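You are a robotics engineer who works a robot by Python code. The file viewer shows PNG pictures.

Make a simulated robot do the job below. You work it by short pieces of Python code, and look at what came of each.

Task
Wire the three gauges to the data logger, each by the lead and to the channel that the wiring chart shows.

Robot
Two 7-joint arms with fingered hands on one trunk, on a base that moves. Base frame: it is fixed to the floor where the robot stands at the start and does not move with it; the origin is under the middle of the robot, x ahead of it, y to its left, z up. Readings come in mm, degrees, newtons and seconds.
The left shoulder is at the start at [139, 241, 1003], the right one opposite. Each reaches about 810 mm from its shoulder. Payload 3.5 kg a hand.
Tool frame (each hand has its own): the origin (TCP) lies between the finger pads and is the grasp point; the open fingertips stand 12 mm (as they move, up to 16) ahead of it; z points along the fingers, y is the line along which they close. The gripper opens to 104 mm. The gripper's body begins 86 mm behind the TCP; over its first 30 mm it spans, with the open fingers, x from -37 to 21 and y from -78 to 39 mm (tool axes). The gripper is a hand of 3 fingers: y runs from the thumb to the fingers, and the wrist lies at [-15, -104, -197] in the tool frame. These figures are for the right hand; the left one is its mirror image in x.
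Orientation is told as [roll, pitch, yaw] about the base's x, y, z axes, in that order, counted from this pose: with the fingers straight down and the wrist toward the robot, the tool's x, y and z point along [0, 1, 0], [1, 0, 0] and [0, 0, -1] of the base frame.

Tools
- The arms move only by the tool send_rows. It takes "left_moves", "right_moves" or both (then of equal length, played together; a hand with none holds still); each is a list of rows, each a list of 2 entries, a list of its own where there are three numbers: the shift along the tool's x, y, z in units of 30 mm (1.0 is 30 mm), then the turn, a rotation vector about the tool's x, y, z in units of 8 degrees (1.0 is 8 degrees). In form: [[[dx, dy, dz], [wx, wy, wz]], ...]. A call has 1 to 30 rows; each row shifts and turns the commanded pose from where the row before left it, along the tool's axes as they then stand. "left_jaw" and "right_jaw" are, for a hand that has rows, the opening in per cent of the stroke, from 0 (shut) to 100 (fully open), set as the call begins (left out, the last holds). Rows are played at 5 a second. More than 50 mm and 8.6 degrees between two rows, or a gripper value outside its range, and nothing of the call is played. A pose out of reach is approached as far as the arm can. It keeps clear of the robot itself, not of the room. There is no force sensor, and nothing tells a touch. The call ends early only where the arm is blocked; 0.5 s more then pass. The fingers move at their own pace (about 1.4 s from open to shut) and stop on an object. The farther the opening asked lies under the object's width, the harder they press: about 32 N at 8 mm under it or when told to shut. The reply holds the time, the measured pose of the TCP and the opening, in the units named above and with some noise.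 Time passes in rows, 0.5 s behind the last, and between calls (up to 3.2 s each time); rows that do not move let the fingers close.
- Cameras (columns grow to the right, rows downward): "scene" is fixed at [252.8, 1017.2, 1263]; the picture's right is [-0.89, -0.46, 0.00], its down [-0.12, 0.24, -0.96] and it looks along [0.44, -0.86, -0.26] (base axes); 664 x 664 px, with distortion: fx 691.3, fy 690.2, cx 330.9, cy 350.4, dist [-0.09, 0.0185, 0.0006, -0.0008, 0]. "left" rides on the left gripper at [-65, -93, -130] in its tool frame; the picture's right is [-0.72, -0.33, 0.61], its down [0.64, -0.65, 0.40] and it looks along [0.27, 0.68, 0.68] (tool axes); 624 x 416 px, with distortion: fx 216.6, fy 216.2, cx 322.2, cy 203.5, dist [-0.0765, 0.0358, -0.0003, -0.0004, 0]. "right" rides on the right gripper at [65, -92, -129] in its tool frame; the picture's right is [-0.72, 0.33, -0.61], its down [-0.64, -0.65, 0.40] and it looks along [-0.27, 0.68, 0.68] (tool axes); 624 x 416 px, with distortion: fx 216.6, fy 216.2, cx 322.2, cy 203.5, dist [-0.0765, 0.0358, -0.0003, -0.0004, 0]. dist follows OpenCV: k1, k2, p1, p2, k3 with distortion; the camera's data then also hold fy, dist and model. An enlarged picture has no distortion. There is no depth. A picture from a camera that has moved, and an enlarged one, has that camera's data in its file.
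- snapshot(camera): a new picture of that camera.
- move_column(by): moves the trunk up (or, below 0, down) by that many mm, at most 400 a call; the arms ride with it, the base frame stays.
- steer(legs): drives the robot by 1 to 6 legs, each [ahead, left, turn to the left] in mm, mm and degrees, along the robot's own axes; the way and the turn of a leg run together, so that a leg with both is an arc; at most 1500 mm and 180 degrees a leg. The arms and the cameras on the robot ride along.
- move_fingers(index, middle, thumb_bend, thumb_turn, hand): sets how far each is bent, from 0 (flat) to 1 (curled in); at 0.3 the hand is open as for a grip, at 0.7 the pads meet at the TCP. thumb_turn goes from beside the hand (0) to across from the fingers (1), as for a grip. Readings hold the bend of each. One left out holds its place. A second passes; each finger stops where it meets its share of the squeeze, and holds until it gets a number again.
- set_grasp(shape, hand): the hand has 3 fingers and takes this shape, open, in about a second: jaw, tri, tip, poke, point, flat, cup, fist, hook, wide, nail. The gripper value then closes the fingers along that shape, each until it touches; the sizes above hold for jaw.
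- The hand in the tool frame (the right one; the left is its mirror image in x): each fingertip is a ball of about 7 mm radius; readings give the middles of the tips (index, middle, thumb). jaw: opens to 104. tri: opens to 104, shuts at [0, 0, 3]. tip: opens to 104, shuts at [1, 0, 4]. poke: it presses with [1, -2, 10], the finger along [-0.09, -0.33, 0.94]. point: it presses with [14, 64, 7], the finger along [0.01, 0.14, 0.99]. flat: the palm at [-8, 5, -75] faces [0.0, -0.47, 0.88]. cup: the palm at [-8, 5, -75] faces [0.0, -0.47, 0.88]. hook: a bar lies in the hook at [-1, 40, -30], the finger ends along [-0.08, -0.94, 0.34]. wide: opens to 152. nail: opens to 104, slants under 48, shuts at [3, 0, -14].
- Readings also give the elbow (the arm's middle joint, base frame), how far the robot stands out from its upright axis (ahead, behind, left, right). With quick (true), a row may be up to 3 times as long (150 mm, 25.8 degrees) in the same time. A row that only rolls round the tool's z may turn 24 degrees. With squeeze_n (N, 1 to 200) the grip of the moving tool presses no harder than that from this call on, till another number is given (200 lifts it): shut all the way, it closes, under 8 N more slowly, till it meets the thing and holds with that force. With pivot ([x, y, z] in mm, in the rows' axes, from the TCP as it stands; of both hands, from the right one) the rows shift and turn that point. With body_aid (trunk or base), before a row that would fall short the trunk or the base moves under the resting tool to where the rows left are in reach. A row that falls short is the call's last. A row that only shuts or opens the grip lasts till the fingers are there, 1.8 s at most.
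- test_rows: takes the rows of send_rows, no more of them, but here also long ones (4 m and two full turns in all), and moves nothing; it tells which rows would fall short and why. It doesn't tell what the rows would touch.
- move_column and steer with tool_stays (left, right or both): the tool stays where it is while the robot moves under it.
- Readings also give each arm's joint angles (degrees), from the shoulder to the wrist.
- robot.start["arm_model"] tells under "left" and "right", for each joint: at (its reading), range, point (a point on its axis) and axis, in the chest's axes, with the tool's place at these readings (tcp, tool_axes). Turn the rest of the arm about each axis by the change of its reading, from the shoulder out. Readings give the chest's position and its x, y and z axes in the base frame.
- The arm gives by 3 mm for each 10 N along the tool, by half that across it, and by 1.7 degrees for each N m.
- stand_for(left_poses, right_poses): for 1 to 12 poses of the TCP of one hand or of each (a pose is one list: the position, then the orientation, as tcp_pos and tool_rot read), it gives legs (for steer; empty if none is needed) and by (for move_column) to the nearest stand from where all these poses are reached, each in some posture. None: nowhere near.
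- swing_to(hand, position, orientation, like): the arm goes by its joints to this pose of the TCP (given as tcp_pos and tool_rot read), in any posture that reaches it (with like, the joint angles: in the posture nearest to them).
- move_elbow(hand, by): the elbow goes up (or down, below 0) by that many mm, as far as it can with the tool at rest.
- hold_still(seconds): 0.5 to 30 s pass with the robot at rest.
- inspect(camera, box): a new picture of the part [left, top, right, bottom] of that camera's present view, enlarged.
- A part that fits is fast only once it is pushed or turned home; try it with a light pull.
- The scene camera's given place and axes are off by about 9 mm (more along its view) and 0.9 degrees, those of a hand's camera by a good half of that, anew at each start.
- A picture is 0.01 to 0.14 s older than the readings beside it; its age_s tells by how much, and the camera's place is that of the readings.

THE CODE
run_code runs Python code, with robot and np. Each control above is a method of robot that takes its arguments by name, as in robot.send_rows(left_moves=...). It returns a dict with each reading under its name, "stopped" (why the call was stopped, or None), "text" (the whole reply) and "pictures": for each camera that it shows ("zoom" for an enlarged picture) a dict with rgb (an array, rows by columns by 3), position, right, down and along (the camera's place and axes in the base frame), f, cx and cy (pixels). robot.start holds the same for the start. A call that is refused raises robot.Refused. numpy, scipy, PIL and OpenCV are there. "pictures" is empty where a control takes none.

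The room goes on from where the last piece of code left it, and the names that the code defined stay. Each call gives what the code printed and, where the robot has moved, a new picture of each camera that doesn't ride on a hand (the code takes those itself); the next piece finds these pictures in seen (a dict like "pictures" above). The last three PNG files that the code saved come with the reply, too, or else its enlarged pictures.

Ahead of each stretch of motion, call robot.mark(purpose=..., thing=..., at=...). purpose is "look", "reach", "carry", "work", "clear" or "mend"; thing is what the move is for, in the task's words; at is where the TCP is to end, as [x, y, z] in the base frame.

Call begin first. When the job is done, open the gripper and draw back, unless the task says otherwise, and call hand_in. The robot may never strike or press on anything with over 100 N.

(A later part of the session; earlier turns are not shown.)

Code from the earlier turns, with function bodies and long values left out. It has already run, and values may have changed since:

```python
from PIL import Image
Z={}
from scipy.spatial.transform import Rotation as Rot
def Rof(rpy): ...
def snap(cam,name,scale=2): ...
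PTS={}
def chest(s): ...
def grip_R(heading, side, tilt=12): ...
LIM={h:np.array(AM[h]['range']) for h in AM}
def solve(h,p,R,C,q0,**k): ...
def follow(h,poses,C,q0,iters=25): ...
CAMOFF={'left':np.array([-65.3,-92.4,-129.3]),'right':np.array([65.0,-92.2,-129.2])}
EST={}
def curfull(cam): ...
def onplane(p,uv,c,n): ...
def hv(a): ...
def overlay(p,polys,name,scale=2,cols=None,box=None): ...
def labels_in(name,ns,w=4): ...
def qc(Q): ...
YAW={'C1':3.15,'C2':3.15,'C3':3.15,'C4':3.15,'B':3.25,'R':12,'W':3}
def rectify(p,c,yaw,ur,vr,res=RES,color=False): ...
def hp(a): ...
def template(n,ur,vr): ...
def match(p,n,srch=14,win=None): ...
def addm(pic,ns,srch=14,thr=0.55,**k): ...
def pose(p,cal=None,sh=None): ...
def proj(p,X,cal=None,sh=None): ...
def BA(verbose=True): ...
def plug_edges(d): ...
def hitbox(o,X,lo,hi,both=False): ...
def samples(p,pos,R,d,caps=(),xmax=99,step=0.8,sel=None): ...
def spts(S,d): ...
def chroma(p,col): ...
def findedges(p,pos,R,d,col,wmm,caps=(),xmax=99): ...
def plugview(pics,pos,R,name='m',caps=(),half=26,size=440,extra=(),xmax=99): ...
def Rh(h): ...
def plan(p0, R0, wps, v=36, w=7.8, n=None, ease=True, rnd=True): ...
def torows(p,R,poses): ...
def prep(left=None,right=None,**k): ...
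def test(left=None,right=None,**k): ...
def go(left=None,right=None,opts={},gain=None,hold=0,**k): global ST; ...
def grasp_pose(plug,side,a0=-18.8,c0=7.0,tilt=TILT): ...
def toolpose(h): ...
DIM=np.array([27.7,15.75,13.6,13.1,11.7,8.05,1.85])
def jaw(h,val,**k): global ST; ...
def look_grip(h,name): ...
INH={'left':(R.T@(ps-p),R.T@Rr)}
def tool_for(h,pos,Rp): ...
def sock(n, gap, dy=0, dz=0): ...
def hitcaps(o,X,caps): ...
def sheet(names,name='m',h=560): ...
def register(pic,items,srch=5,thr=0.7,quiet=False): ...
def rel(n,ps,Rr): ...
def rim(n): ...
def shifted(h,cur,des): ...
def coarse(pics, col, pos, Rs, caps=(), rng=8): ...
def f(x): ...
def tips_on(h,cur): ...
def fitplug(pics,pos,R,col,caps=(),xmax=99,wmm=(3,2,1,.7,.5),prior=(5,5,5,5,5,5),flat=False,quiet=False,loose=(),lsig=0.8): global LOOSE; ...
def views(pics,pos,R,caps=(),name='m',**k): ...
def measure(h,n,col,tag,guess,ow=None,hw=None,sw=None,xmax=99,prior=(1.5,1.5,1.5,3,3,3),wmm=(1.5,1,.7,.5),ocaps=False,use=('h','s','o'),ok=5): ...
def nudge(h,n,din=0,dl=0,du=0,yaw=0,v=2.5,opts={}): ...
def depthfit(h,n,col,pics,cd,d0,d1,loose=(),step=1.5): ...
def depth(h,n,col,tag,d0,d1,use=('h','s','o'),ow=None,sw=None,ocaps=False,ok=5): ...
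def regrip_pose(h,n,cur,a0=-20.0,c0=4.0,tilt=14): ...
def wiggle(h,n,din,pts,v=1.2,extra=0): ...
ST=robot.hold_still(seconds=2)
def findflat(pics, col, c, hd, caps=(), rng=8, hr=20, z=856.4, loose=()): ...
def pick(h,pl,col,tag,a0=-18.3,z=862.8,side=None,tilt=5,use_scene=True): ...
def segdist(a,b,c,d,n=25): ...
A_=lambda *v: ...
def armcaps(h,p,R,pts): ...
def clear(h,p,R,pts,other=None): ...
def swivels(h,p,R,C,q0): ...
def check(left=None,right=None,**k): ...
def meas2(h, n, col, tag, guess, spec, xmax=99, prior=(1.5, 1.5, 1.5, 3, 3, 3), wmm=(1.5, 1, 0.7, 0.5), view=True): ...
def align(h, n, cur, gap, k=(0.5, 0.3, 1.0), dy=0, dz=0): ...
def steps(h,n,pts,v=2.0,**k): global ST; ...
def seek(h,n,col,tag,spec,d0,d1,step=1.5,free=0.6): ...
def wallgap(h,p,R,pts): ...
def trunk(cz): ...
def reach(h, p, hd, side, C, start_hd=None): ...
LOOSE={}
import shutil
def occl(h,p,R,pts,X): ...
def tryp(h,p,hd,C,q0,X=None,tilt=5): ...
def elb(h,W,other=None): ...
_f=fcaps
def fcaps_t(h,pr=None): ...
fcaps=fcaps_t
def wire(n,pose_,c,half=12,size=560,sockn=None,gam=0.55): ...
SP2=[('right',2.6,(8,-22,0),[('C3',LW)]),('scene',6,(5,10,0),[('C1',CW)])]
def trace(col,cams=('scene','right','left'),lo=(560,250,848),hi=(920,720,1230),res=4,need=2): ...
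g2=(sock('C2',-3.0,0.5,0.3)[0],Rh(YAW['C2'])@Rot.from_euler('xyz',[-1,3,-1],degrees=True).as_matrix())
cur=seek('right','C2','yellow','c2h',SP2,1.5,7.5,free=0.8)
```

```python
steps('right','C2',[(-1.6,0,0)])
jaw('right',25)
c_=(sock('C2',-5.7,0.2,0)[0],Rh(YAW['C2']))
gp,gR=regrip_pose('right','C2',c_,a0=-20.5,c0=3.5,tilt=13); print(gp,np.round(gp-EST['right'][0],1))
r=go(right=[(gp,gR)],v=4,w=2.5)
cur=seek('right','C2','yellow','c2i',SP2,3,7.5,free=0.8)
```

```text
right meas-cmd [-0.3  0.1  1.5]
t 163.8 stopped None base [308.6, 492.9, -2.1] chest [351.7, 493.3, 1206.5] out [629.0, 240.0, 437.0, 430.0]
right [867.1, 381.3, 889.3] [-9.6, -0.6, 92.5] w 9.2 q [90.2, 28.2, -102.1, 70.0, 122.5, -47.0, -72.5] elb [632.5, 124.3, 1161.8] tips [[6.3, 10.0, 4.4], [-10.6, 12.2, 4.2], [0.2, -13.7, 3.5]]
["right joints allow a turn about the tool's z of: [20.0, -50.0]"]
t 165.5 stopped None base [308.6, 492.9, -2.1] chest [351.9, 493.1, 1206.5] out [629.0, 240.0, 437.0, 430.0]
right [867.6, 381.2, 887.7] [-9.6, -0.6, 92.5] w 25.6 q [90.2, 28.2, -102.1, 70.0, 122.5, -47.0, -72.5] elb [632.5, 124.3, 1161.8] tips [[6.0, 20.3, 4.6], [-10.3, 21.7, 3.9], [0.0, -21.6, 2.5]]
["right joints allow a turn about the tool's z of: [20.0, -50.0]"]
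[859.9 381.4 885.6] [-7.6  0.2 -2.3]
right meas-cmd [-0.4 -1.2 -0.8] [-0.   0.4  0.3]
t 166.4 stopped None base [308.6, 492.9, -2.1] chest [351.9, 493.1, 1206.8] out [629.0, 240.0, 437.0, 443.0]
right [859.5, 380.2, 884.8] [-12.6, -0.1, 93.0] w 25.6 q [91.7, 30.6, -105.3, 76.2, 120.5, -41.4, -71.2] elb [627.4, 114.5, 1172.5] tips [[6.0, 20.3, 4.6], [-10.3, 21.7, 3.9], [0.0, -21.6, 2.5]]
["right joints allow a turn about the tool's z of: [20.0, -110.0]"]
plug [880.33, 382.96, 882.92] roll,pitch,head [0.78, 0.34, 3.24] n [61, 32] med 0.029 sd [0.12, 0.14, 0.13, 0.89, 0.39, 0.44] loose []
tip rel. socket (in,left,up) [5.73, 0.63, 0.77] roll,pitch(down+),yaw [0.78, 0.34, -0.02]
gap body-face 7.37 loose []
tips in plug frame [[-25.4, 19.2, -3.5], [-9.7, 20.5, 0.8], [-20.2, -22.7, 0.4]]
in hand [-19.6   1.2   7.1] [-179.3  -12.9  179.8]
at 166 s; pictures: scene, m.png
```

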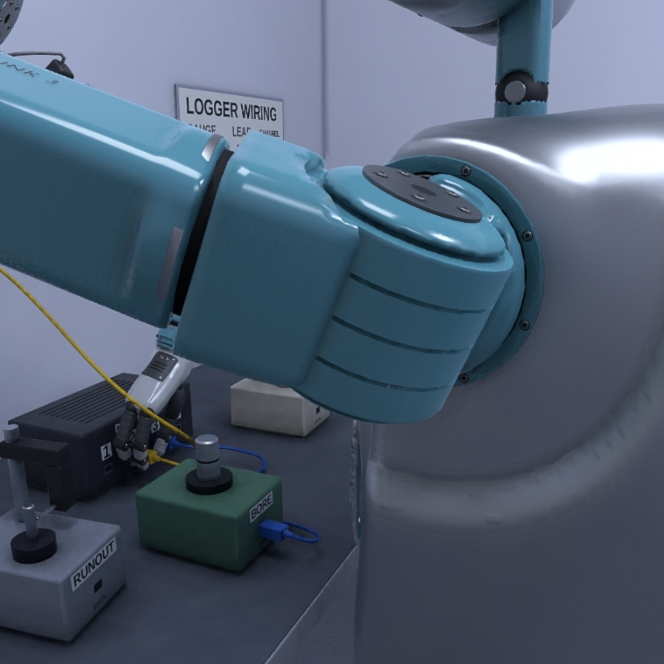

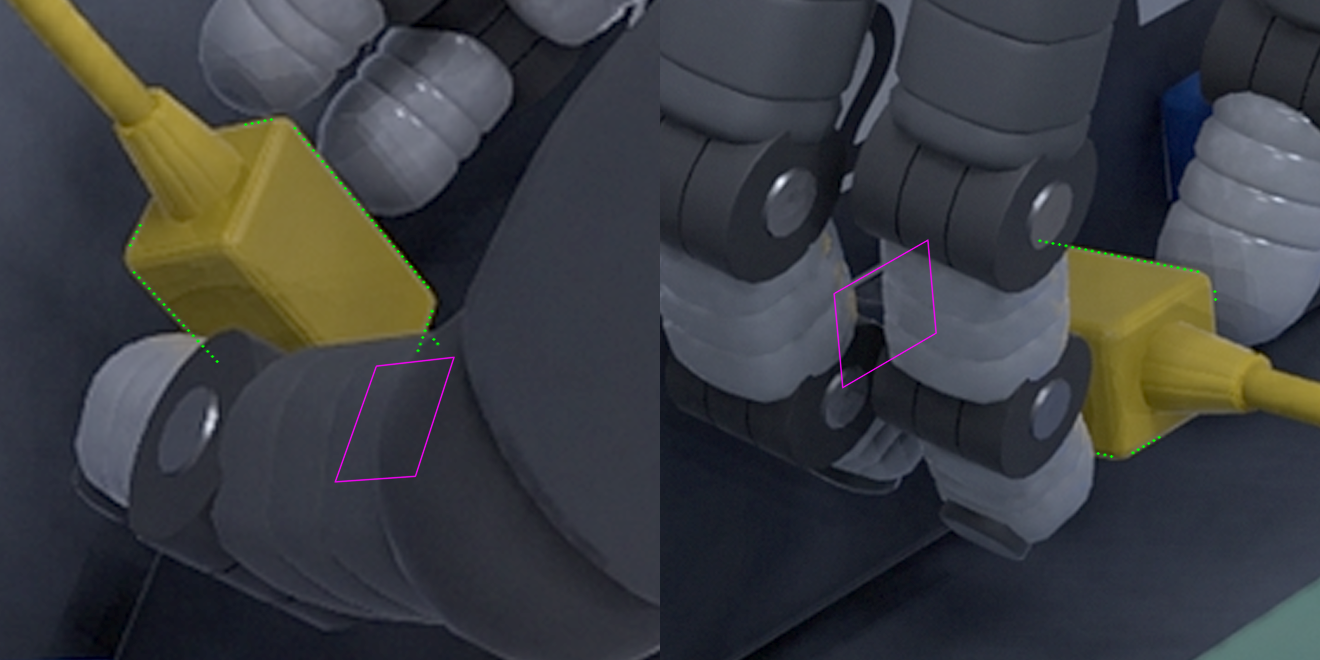

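```python
steps('right','C2',[(0,0.6,1.0)]*5,right_jaw=7)
steps('right','C2',[(1.8,-0.2,0),(3.8,-0.7,0),(5.8,-1.4,0),(7.8,-2.0,0),(9.7,-2.6,0),(11.3,-3.0,0)])
cur=seek('right','C2','yellow','c2j',SP2,7,13.1,free=0.8)
```

```text
right meas-cmd [-0.8 -0.4 -1.1]
t 167.9 stopped None base [308.6, 492.9, -2.1] chest [351.8, 493.1, 1206.8] out [629.0, 240.0, 437.0, 443.0]
right [859.0, 381.6, 885.5] [-12.5, -0.1, 93.0] w 9.8 q [91.8, 30.6, -105.2, 76.3, 120.5, -41.5, -71.0] elb [627.4, 114.5, 1172.5] tips [[6.6, 11.2, 4.4], [-10.1, 12.6, 3.7], [-1.0, -12.9, 2.9]]
["right joints allow a turn about the tool's z of: [20.0, -110.0]"]
right meas-cmd [-6.7  1.3  0.1]
t 169.6 stopped None base [308.5, 492.9, -2.1] chest [349.8, 492.5, 1206.7] out [627.0, 240.0, 437.0, 437.0]
right [864.6, 380.9, 886.7] [-12.5, 0.0, 93.6] w 11.4 q [91.0, 29.4, -104.1, 73.5, 121.1, -43.2, -72.8] elb [631.4, 114.6, 1168.2] tips [[7.3, 12.0, 4.4], [-10.3, 13.3, 4.5], [2.3, -12.9, 3.1]]
["right joints allow a turn about the tool's z of: [20.0, -60.0]"]
plug [885.61, 382.57, 882.83] roll,pitch,head [1.03, -0.08, 2.94] n [38, 19] med 0.021 sd [0.13, 0.23, 0.23, 1.4, 0.65, 0.67] loose []
tip rel. socket (in,left,up) [10.98, -0.12, 0.77] roll,pitch(down+),yaw [1.03, -0.08, -0.32]
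gap body-face 2.12 loose []
tips in plug frame [[-25.1, 10.6, -2.5], [-7.9, 12.2, 1.1], [-20.3, -14.2, 0.3]]
in hand [-17.6   1.    7.5] [-179.1  -12.4 -179.3]
at 172 s; pictures: scene, m.png
```

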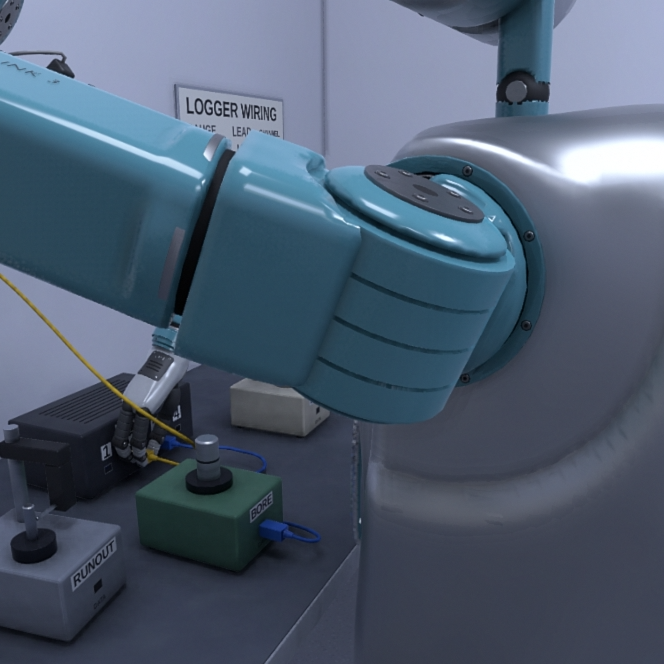

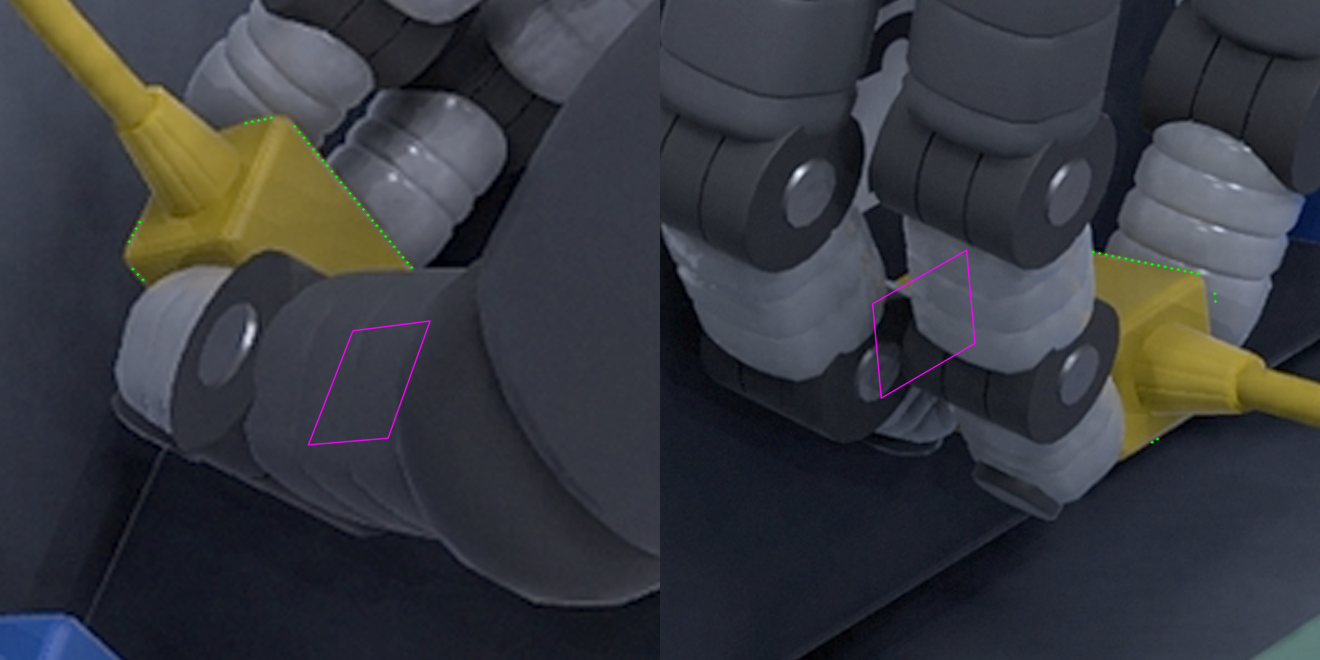

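```python
c=curfull('right'); print(np.array(c['position'])-EST['right'][1]@CAMOFF['right']-EST['right'][0])
cur=seek('right','C2','yellow','c2k',SP2,10,13.1,step=0.75,free=0.5)
for d in (11,12,13):
    q=fitplug(['c2k_scene'],*sock('C2',-d,0.2,0.2),'yellow',caps=fcaps('right'),wmm=(1.3,.8,.5),prior=(2,.1,.1,.5,.5,.5),xmax=0); rel('C2',*q)
```

```text
[-5.   0.5 -0. ]
plug [886.75, 382.47, 882.57] roll,pitch,head [-1.79, 0.76, 4.48] n [34, 19] med 0.018 sd [0.15, 0.25, 0.24, 1.35, 0.68, 0.72] loose []
tip rel. socket (in,left,up) [12.11, 0.06, 0.32] roll,pitch(down+),yaw [-1.79, 0.76, 1.23]
gap body-face 0.99 loose []
tips in plug frame [[-25.9, 11.6, -2.1], [-8.8, 12.5, 1.9], [-21.8, -13.4, -0.5]]
in hand [-18.7   0.9   8. ] [178.4 -13.3 179.1]
plug [886.42, 382.86, 883.31] roll,pitch,head [-0.08, 0.24, 3.37] n [18] med 0.045 sd [0.26, 0.1, 0.26, 0.52, 0.64, 0.53] loose []
tip rel. socket (in,left,up) [11.8, 0.22, 1.18] roll,pitch(down+),yaw [-0.08, 0.24, 0.11]
plug [886.44, 382.86, 883.31] roll,pitch,head [-0.07, 0.24, 3.39] n [18] med 0.039 sd [0.26, 0.1, 0.26, 0.51, 0.63, 0.54] loose []
tip rel. socket (in,left,up) [11.82, 0.22, 1.18] roll,pitch(down+),yaw [-0.07, 0.24, 0.13]
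plug [886.45, 382.86, 883.31] roll,pitch,head [-0.07, 0.23, 3.4] n [18] med 0.041 sd [0.26, 0.1, 0.26, 0.51, 0.62, 0.56] loose []
tip rel. socket (in,left,up) [11.83, 0.23, 1.18] roll,pitch(down+),yaw [-0.07, 0.23, 0.15]
at 176 s; pictures: m.png
```

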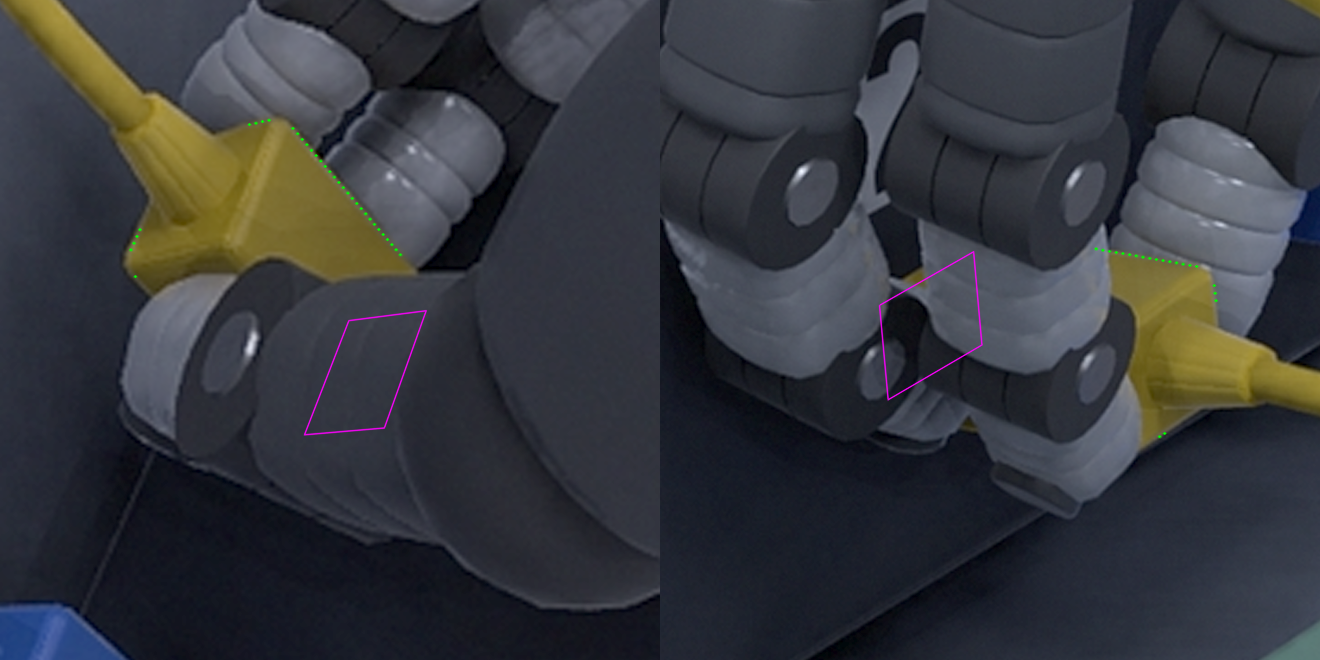

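```python
steps('right','C2',[(0.9,-0.2,0),(1.7,-0.4,0)])
cur=seek('right','C2','yellow','c2l',SP2,11.5,13.1,step=0.75,free=0.5)
shutil.copy('m.png','m0.png')
Image.fromarray(np.hstack([wire(n,sock('C2',-13.0),PTS['C2']+[-12,0,2],half=24,sockn='C2',size=520) for n in('c2j_scene','c2k_scene','c2l_scene')])).save('m.png')
```

```text
right meas-cmd [-6.2  0.4 -0.8]
t 180.6 stopped None base [308.5, 492.9, -2.1] chest [350.2, 492.5, 1206.7] out [628.0, 240.0, 437.0, 436.0]
right [866.8, 379.7, 885.8] [-12.5, 0.2, 93.4] w 11.1 q [90.9, 29.3, -103.9, 72.8, 121.2, -43.5, -73.2] elb [629.9, 115.8, 1165.7] tips [[6.1, 12.5, 4.2], [-11.4, 13.1, 4.8], [-0.7, -13.0, 3.5]]
["right joints allow a turn about the tool's z of: [20.0, -60.0]"]
plug [887.16, 382.63, 882.52] roll,pitch,head [-1.57, 0.81, 6.08] n [44, 23] med 0.023 sd [0.11, 0.22, 0.23, 0.96, 0.66, 0.65] loose []
tip rel. socket (in,left,up) [12.51, 0.57, 0.26] roll,pitch(down+),yaw [-1.57, 0.81, 2.83]
gap body-face 0.59 loose []
tips in plug frame [[-22.4, 11.8, -2.1], [-5.2, 11.5, 1.3], [-17.1, -14.0, -0.5]]
in hand [-16.7   1.8   7.1] [179.2 -13.3 177.2]
at 183 s; pictures: scene, m0.png, m.png
```

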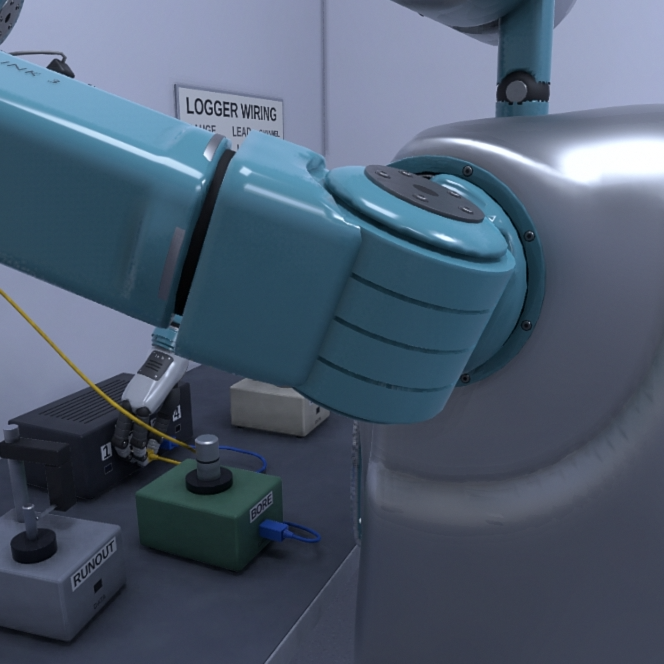

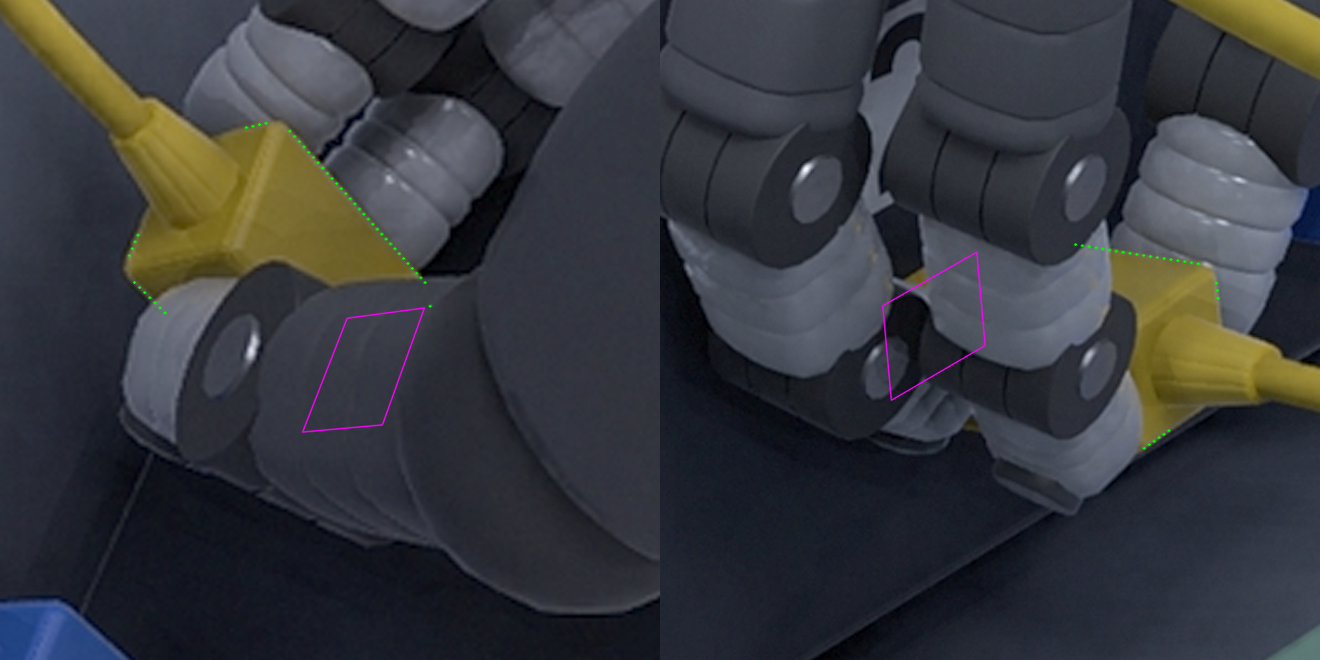

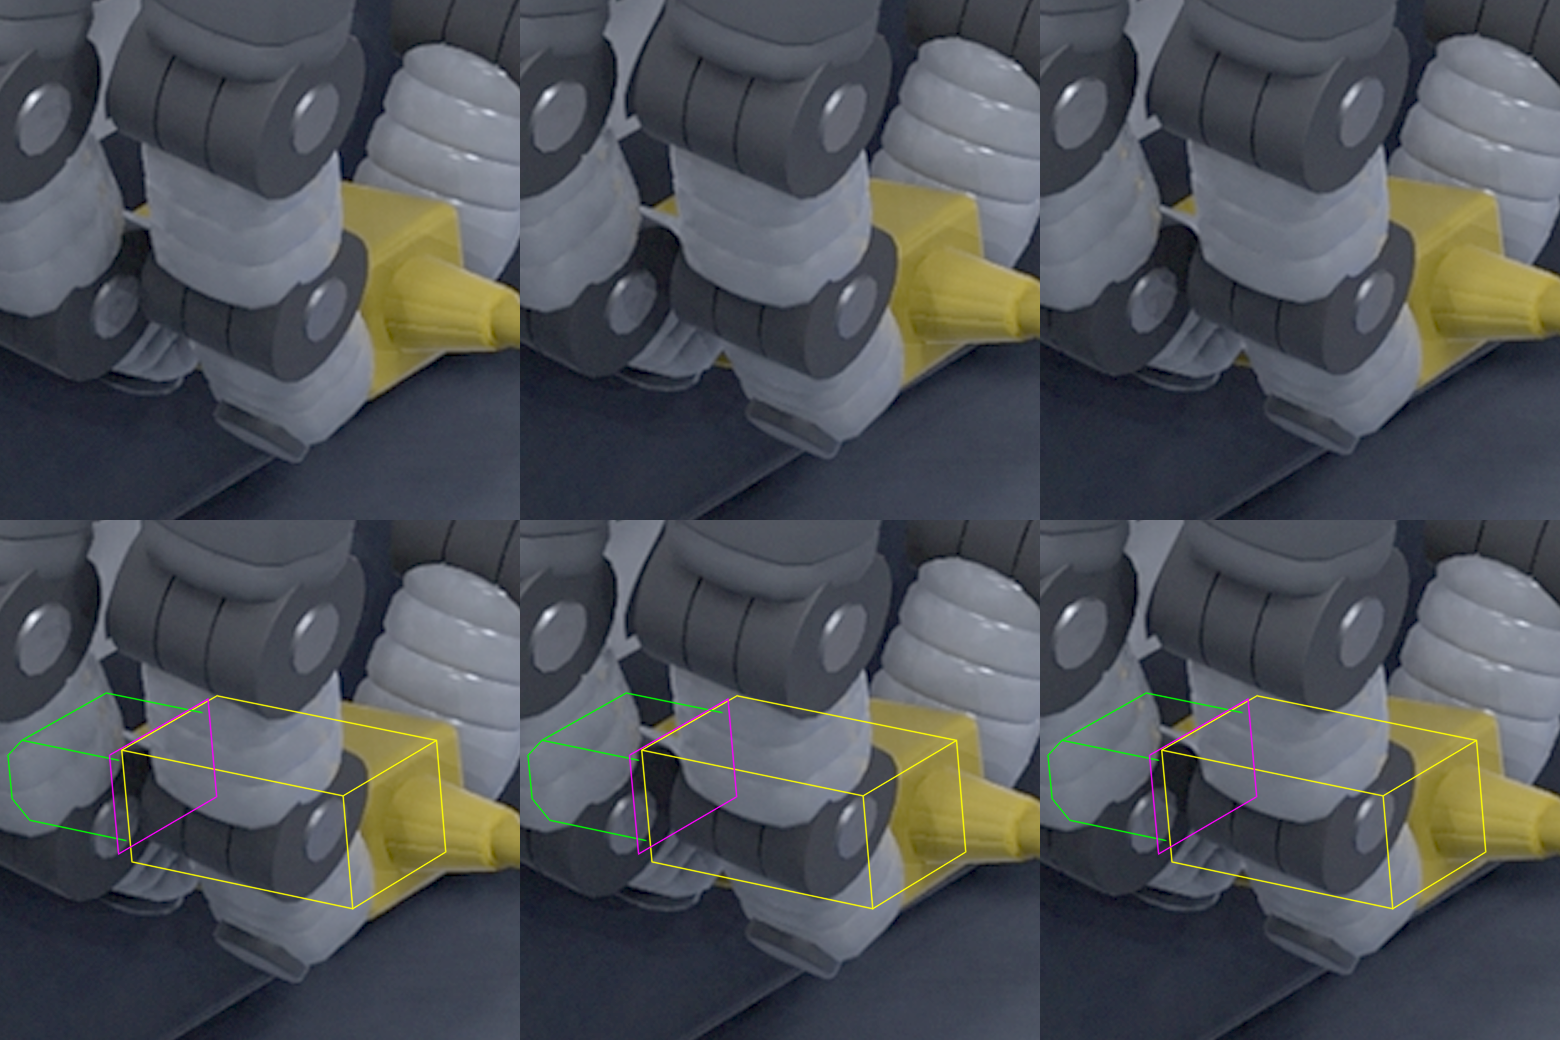

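```python
steps('right','C2',[(0,0.9,0),(0,1.7,0),(-2.5,2.1,0),(-5,2.6,0),(-7.3,3.0,0)])
cur=seek('right','C2','yellow','c2m',SP2,11.5,13.1,step=0.75,free=0.5)
shutil.copy('m.png','m0.png')
look_grip('left','gl')
p,R=toolpose('left'); g=(p+R@INH['left'][0],R@INH['left'][1])
c_=fitplug(['gl_h'],*g,'yellow',caps=fcaps('left'),wmm=(3,2,1.2,.8,.5),prior=(1,1,1,8,8,8)); tips_on('left',c_)
print(ST['left_fingertips'],ST['left_gripper_width'])
```

```text
right meas-cmd [-0.  -0.6 -2. ]
t 186.9 stopped None base [308.7, 492.9, -2.1] chest [350.4, 491.9, 1207.8] out [629.0, 240.0, 437.0, 439.0]
right [865.5, 381.3, 884.6] [-13.0, -0.1, 93.3] w 11.2 q [90.9, 29.9, -104.0, 74.3, 120.2, -42.5, -72.2] elb [627.6, 116.7, 1166.8] tips [[6.1, 12.5, 4.2], [-11.4, 13.1, 4.8], [-0.7, -13.0, 3.5]]
["right joints allow a turn about the tool's z of: [20.0, -70.0]"]
plug [887.39, 382.89, 882.51] roll,pitch,head [-1.24, 0.46, 4.1] n [36, 20] med 0.019 sd [0.11, 0.23, 0.23, 1.05, 0.67, 0.69] loose []
tip rel. socket (in,left,up) [12.77, 0.37, 0.33] roll,pitch(down+),yaw [-1.24, 0.46, 0.85]
gap body-face 0.33 loose []
tips in plug frame [[-26.2, 13.0, -2.4], [-9.1, 13.3, 1.1], [-20.1, -12.6, -0.7]]
in hand [-20.2  -0.1   7.8] [178.8 -13.5 179.2]
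plug [889.94, 641.85, 1202.01] roll,pitch,head [-32.48, -7.3, 73.05] n [47] med 0.049 sd [0.76, 0.99, 1.35, 1.8, 6.52, 1.88] loose []
tips in plug frame [[-21.5, -12.7, -12.7], [-3.9, -8.3, -11.7], [-20.8, 11.6, 4.7]]
in hand [17.9  1.6 -0.4] [146.4   2.5  11.9]
[[-6.6, 14.4, 4.1], [11.6, 13.9, 4.9], [0.2, -14.7, 3.0]] 11.2
at 187 s; pictures: scene, m0.png, m.png
```

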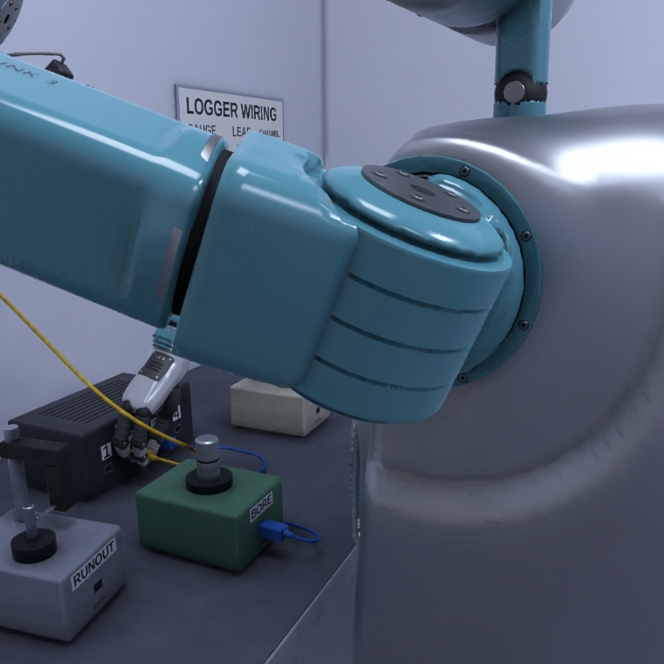

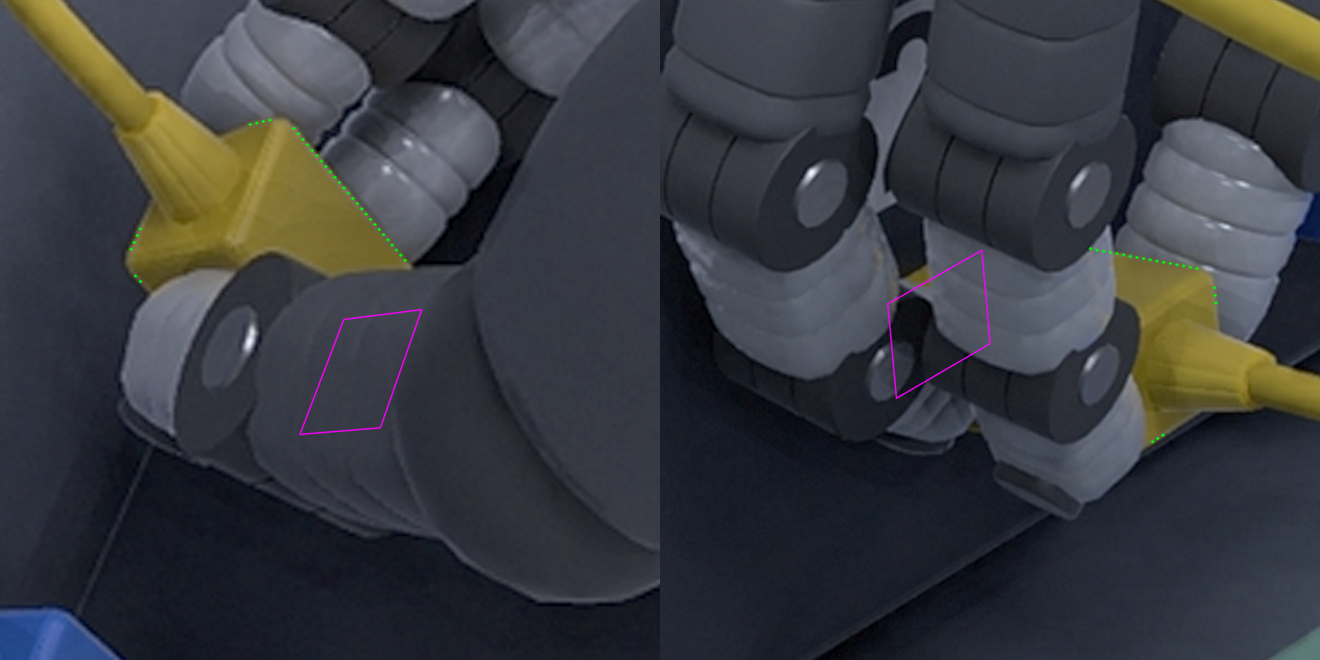

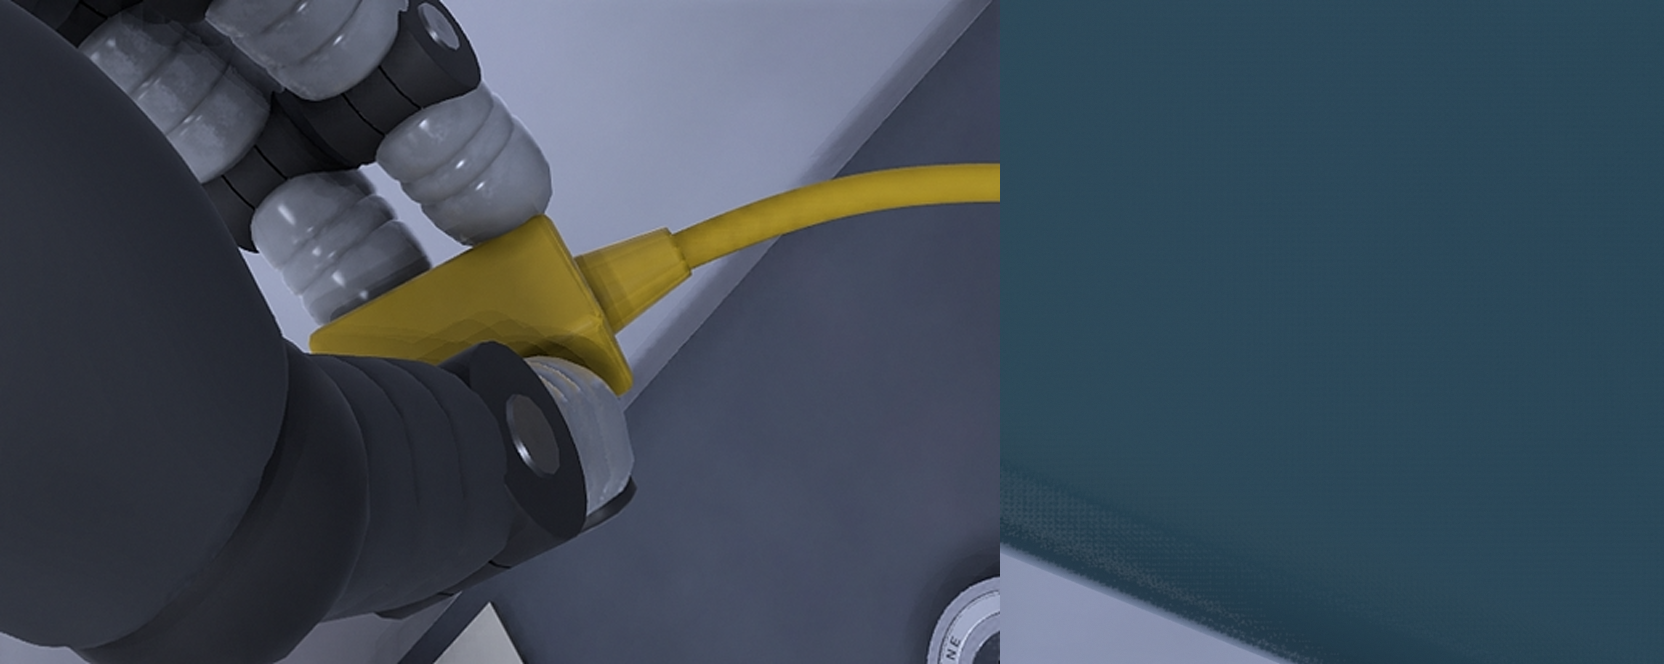

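```python
def score(pics,q,col,cd={}):
    sc=0
    for pic in pics:
        o=q[0]+LOOSE.get(pic,0); fe=findedges(Z[pic],o,q[1],DIM,col,0.6,cd.get(pic,()))
        if fe:
            X_,_=spts([e[0] for e in fe],DIM); uv=proj(Z[pic],o+X_@q[1].T)
            sc+=(np.abs(((uv-np.array([e[1] for e in fe]))*np.array([e[2] for e in fe])).sum(1)/np.array([e[3] for e in fe]))<0.25).sum()
    return sc
p,R=toolpose('left'); caps=fcaps('left'); res=[]
for pit in (-10,-18,-26,-34,-42):
  for piv in (-8,-14,-20):
    R0=R@Rot.from_euler('xyz',[180,-3,0],degrees=True).as_matrix(); p0=p+R@np.array([18.2,0.5,6.2]); c=p0+R0@[piv,0,2.5]
    Rn=R0@Rot.from_euler('y',pit,degrees=True).as_matrix(); pn=c-Rn@[piv,0,2.5]
    try: q=fitplug(['gl_h'],pn,Rn,'yellow',caps=caps,wmm=(2.5,1.5,.8,.5),prior=(2,.5,2,3,6,2),quiet=True)
    except Exception as e: continue
    res.append((score(['gl_h'],q,'yellow',{'gl_h':caps}),pit,piv,q))
res.sort(key=lambda x:-x[0])
for s_,pit,piv,q in res[:5]: print(s_,pit,piv,np.round(q[0],1),np.round(Rot.from_matrix(q[1]).as_euler('xyz',degrees=True),1)); tips_on('left',q)
q=res[0][3]; tips_on('left',q); views(['gl_h'],*q,caps,half=30)
```

```text
53 -34 -20 [ 888.5  642.4 1200.9] [ -0.7 -27.   86.2]
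tips in plug frame [[-24.6, -13.8, 6.2], [-8.0, -13.6, -1.4], [-17.3, 15.2, 4.8]]
in hand [18.3  0.2  0.7] [179.3  22.1  -1.1]
50 -26 -14 [ 888.5  642.4 1201. ] [ -0.5 -27.1  86.3]
tips in plug frame [[-24.6, -13.8, 6.2], [-8.0, -13.6, -1.4], [-17.3, 15.2, 4.7]]
in hand [18.3  0.1  0.7] [179.5  22.2  -1.2]
50 -34 -14 [ 888.2  642.2 1201.4] [ -0.5 -27.1  86.3]
tips in plug frame [[-24.6, -14.1, 5.8], [-8.0, -13.9, -1.9], [-17.3, 14.9, 4.2]]
in hand [18.1 -0.2  0.3] [179.5  22.2  -1.2]
49 -42 -8 [ 888.6  642.4 1200.9] [ -0.4 -27.1  86.4]
tips in plug frame [[-24.6, -13.7, 6.3], [-8.0, -13.5, -1.3], [-17.3, 15.3, 4.8]]
in hand [18.3  0.2  0.8] [179.6  22.2  -1.3]
46 -34 -8 [ 888.7  642.5 1200.7] [ -0.5 -27.3  86.5]
tips in plug frame [[-24.6, -13.5, 6.6], [-8.1, -13.4, -1.0], [-17.3, 15.4, 5.0]]
in hand [18.4  0.3  1. ] [179.6  22.4  -1.4]
tips in plug frame [[-24.6, -13.8, 6.2], [-8.0, -13.6, -1.4], [-17.3, 15.2, 4.8]]
in hand [18.3  0.2  0.7] [179.3  22.1  -1.1]
at 187 s; pictures: m.png
```

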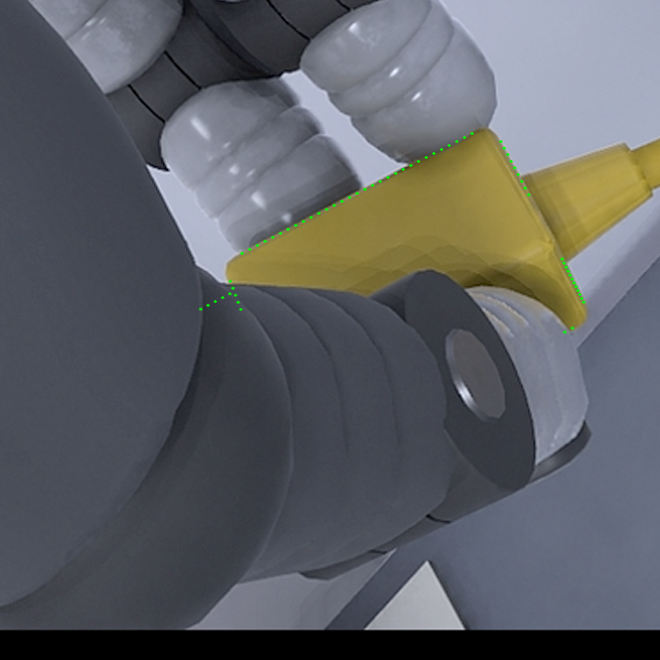

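```python
for n in ('i14_o','k1_left','j3_left'):
    o,A=pose(Z[n]); print(n,Z[n]['cam'],np.round(o),np.round(o-PTS['B']),np.round(A[:,2],2))
sheet(['i14_h','i14_o'],'m',560)
print({h:LIM[h].tolist() for h in LIM})
```

```text
i14_o right [ 458.  134. 1357.] [-171. -331.  475.] [ 0.7 -0.3 -0.7]
k1_left left [ 496.  638. 1203.] [-132.  174.  321.] [ 0.7  0.1 -0.7]
j3_left left [ 577.  417. 1162.] [-51. -48. 280.] [ 0.7  0.3 -0.7]
{'left': [[-66.0, 170.0], [-23.0, 147.0], [-147.0, 147.0], [2.0, 144.0], [-164.0, 164.0], [-115.0, 115.0], [-172.0, 172.0]], 'right': [[-66.0, 170.0], [-23.0, 147.0], [-147.0, 147.0], [2.0, 144.0], [-164.0, 164.0], [-115.0, 115.0], [-172.0, 172.0]]}
at 187 s; pictures: m.png
```

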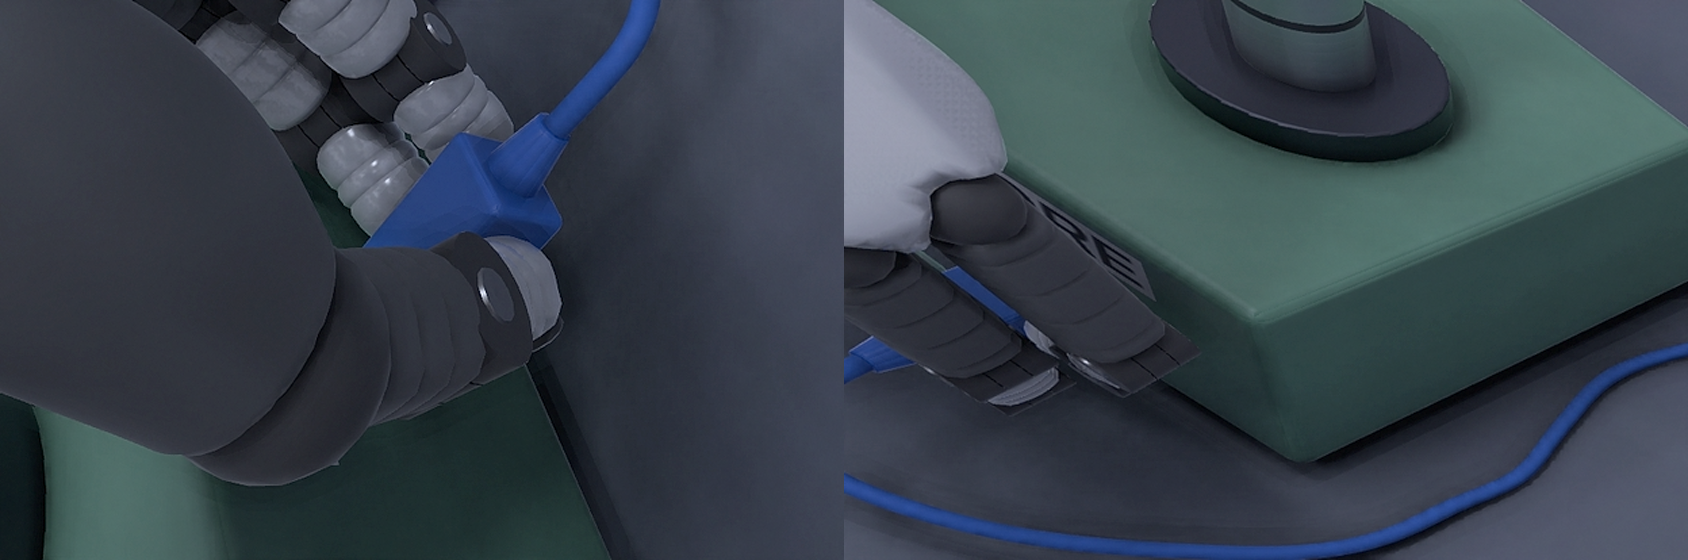

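```python
print(CAMOFF)
C=chest(ST); print(C)
gL=(sock('R',8)[0]-18.3*hv(YAW['R'])+[0,0,5.7],grip_R(YAW['R'],-1,5))
qL,e,ptsL=solve('left',*gL,C,[80,50,-90,120,70,-50,-10],iters=80); print(np.round(qL),e,np.round(ptsL[3]))
LA=armcaps('left',*gL,ptsL); capsL=_f('left',gL)+[LA[k] for k in('palm','wrist','cam')]
bx,by,bh=ST['robot x, y, heading']
TR={'trunk%d'%i:(np.array([bx+45,by+dy,950.]),np.array([bx+55,by+dy,1250.]),112) for i,dy in enumerate((-70,0,70))}
BO={'bore%d'%i:(np.array([640,y_,900.]),np.array([750,y_+6,900.]),22) for i,y_ in enumerate((430,465,500))}
cam_ax=np.array([[-0.72,0.33,-0.61],[-0.64,-0.65,0.40],[-0.27,0.68,0.68]])
Rs=Rh(YAW['R']); tgt=np.array([PTS['R']+Rs@v for v in([-9,5.8,4],[-9,-5.8,4],[-16,5.8,4],[-16,-5.8,4],[0,6.9,5],[0,-6.9,5],[0,25,22],[0,-25,22],[0,0,22],[-45,7.9,6.8],[-45,-7.9,6.8],[-30,7.9,6.8],[-30,-7.9,6.8])])
res=[]
for cx in(490,520,550):
 for cy in(480,520,560):
  for cz in(1060,1100,1140):
   o=np.array([cx,cy,cz],float); vis=~hitcaps(o,tgt,capsL)
   print((cx,cy,cz),vis.astype(int))
```

```text
{'left': array([ -65.3,  -92.4, -129.3]), 'right': array([  65. ,  -92.2, -129.2])}
(array([ 350.4,  491.9, 1207.8]), array([[ 1. ,  0. ,  0.1],
       [-0. ,  1. , -0. ],
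       [-0.1,  0. ,  1. ]]))
[ 60.  61. -76. 132.  65. -51.  -9.] 3.0520938878922977e-13 [ 530.  976. 1108.]
(490, 480, 1060) [1 1 1 1 1 0 1 0 0 1 1 1 1]
(490, 480, 1100) [1 0 1 1 1 0 0 0 0 1 1 1 1]
(490, 480, 1140) [1 0 1 1 0 0 0 0 0 1 1 1 1]
(490, 520, 1060) [1 1 1 1 1 1 1 0 1 1 1 1 1]
(490, 520, 1100) [1 1 1 1 1 1 1 0 0 1 1 1 1]
(490, 520, 1140) [1 1 1 1 0 0 0 0 0 1 1 1 1]
(490, 560, 1060) [1 1 1 1 1 1 1 0 1 1 1 1 1]
(490, 560, 1100) [1 1 1 1 1 1 1 0 0 1 1 1 1]
(490, 560, 1140) [1 1 1 1 0 0 0 0 0 1 1 1 1]
(520, 480, 1060) [1 0 1 1 1 0 1 0 0 1 1 1 1]
(520, 480, 1100) [1 0 1 0 0 0 0 0 0 1 1 1 1]
(520, 480, 1140) [0 0 1 0 0 0 0 0 0 1 1 1 1]
(520, 520, 1060) [1 1 1 1 1 1 1 0 1 1 1 1 1]
(520, 520, 1100) [1 1 1 1 0 0 0 0 0 1 1 1 1]
(520, 520, 1140) [0 0 0 1 0 0 0 0 0 1 1 1 1]
(520, 560, 1060) [1 1 1 1 1 1 1 0 0 1 1 1 1]
(520, 560, 1100) [1 1 1 1 0 0 0 0 0 1 1 1 1]
(520, 560, 1140) [0 0 0 0 0 0 0 0 0 1 1 1 1]
(550, 480, 1060) [0 0 1 0 0 0 0 0 0 1 1 1 1]
(550, 480, 1100) [0 0 0 0 0 0 0 0 0 1 1 1 0]
(550, 480, 1140) [0 0 0 0 0 0 0 0 0 1 1 1 0]
(550, 520, 1060) [1 0 1 1 1 0 0 0 0 1 1 1 1]
(550, 520, 1100) [0 0 1 0 0 0 0 0 0 1 1 1 1]
(550, 520, 1140) [0 0 0 0 0 0 0 0 0 1 1 0 1]
(550, 560, 1060) [1 1 1 1 0 0 0 0 0 1 1 1 1]
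(550, 560, 1100) [0 0 0 0 0 0 0 0 0 1 1 1 1]
(550, 560, 1140) [0 0 0 0 0 0 0 0 0 1 1 0 0]
at 187 s; pictures: none, as the robot has not moved
```

```python
hR=YAW['R']; fR=hv(hR)
oT=PTS['R']-(22+13.1)*fR; oT[2]=857.1
tT=oT-18.3*fR; tT[2]=862.8; RT=grip_R(hR,-1,5); print(tT)
p,R=EST['right']; pl,Rl=EST['left']
WLl=[(np.array([860,580,1110.]),grip_R(76,-1,5)),(np.array([765,556,1050.]),grip_R(55,-1,5)),(np.array([668,575,985.]),grip_R(28,-1,5)),(tT-10*fR+[0,-3,55],RT),(tT-7.5*fR+[0,0,10],RT,20)]
WRr=[(p+[-0.3,0,0],R,0.09),(p+[-6,0,30],R,15),(np.array([825,395,990.]),Rof([-4,0,92]),20),(np.array([785,420,1025.]),Rof([0,0,90]),10)]
print(check(left=WLl,right=WRr,v=36))
PS,_=prep(WLl,WRr,v=36)
for a,b in zip(PS['left'],PS['right']): print(np.round(a[0]),np.round(b[0],1))
O=follow('left',PS['left'],chest(ST),ST['left_joint angles'],10); print(occl('left',*PS['left'][-1],O[-1][3],PTS['R']))
```

```text
[654.5 616.6 862.8]
{'left': (37, 'thumb', 'Rframe', 8), 'right': (53, 'fore', 'Wspindle', 2), 'both': (102, 'fing', 'palm', 7)}
left err 0.0 marg 3 elbz 1142 j4min 91 [  77.   61. -100.  134.   56.  -41.    3.] elbow [ 546.6  976.2 1142.5]
right err 0.0 marg 45 elbz 1153 j4min 74 [ 93.  33. -80.  92. 107. -67. -37.] elbow [ 623.8  100.9 1188.1]
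rows 17 every row is in reach
left 
True
[ 882.  617. 1184.] [865.5 381.9 886.6]
[ 874.  603. 1156.] [865.4 381.9 886.6]
[ 864.  590. 1129.] [865.3 381.9 886.6]
[ 848.  579. 1106.] [864.2 381.9 892. ]
[ 824.  571. 1087.] [862.1 381.9 903.2]
[ 798.  564. 1071.] [857.6 382.9 918.7]
[ 771.  560. 1054.] [850.7 385.2 935.4]
[ 746.  560. 1037.] [842.4 388.4 953. ]
[ 720.  565. 1020.] [834.2 391.5 970.5]
[ 695.  570. 1003.] [826.3 394.9 985.3]
[675. 577. 984.] [819.1 398.7 995.2]
[659. 588. 960.] [ 812.4  402.9 1001. ]
[651. 602. 934.] [ 805.7  407.1 1006.9]
[647. 610. 912.] [ 799.   411.2 1012.7]
[646. 614. 892.] [ 792.3  415.4 1018.6]
[647. 615. 879.] [ 787.3  418.5 1023. ]
[647. 615. 873.] [ 785.  420. 1025.]
(11, 'upper')
at 187 s; pictures: scene
```

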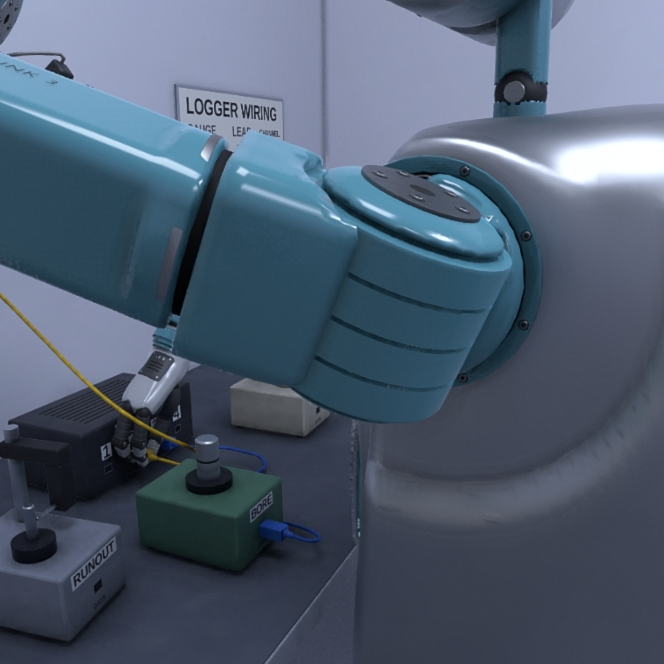

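```python
robot.mark(purpose='carry',thing='yellow lead: plug to the RUNOUT gauge',at=[647,615,873])
r=go(left=WLl,right=WRr,v=36,opts=dict(right_jaw=27))
c=snap('right','now_r',0); l=snap('left','now_l',0); sheet(['now_r','now_l'],'now',600)
look_grip('left','gl')
```

```text
left meas-cmd [-0.3  1.  -0.1] [0.1 0.  0.2]
right meas-cmd [-1.   0.6 -0.7] [0.1 0.  0.2]
t 190.7 stopped None base [308.6, 492.9, -2.1] chest [350.3, 492.5, 1209.1] out [553.0, 240.0, 555.0, 449.0]
left [646.9, 616.1, 872.7] [5.0, 0.1, -78.2] w 11.1 q [87.9, 59.6, -112.5, 134.1, 53.9, -35.7, 8.4] elb [560.8, 971.5, 1165.9] tips [[-6.6, 14.4, 4.1], [10.9, 13.2, 4.1], [0.2, -14.7, 3.0]]
right [784.0, 420.6, 1024.3] [0.0, 0.1, 89.8] w 26.9 q [110.1, 32.3, -105.5, 92.5, 125.9, -52.2, -44.5] elb [623.0, 105.0, 1258.5] tips [[6.1, 20.8, 4.2], [-10.7, 21.2, 4.2], [0.3, -21.6, 2.4]]
["left joints allow a turn about the tool's z of: [250.0, -30.0]", "right joints allow a turn about the tool's z of: [30.0, -130.0]"]
at 191 s; pictures: scene, now.png, m.png
```

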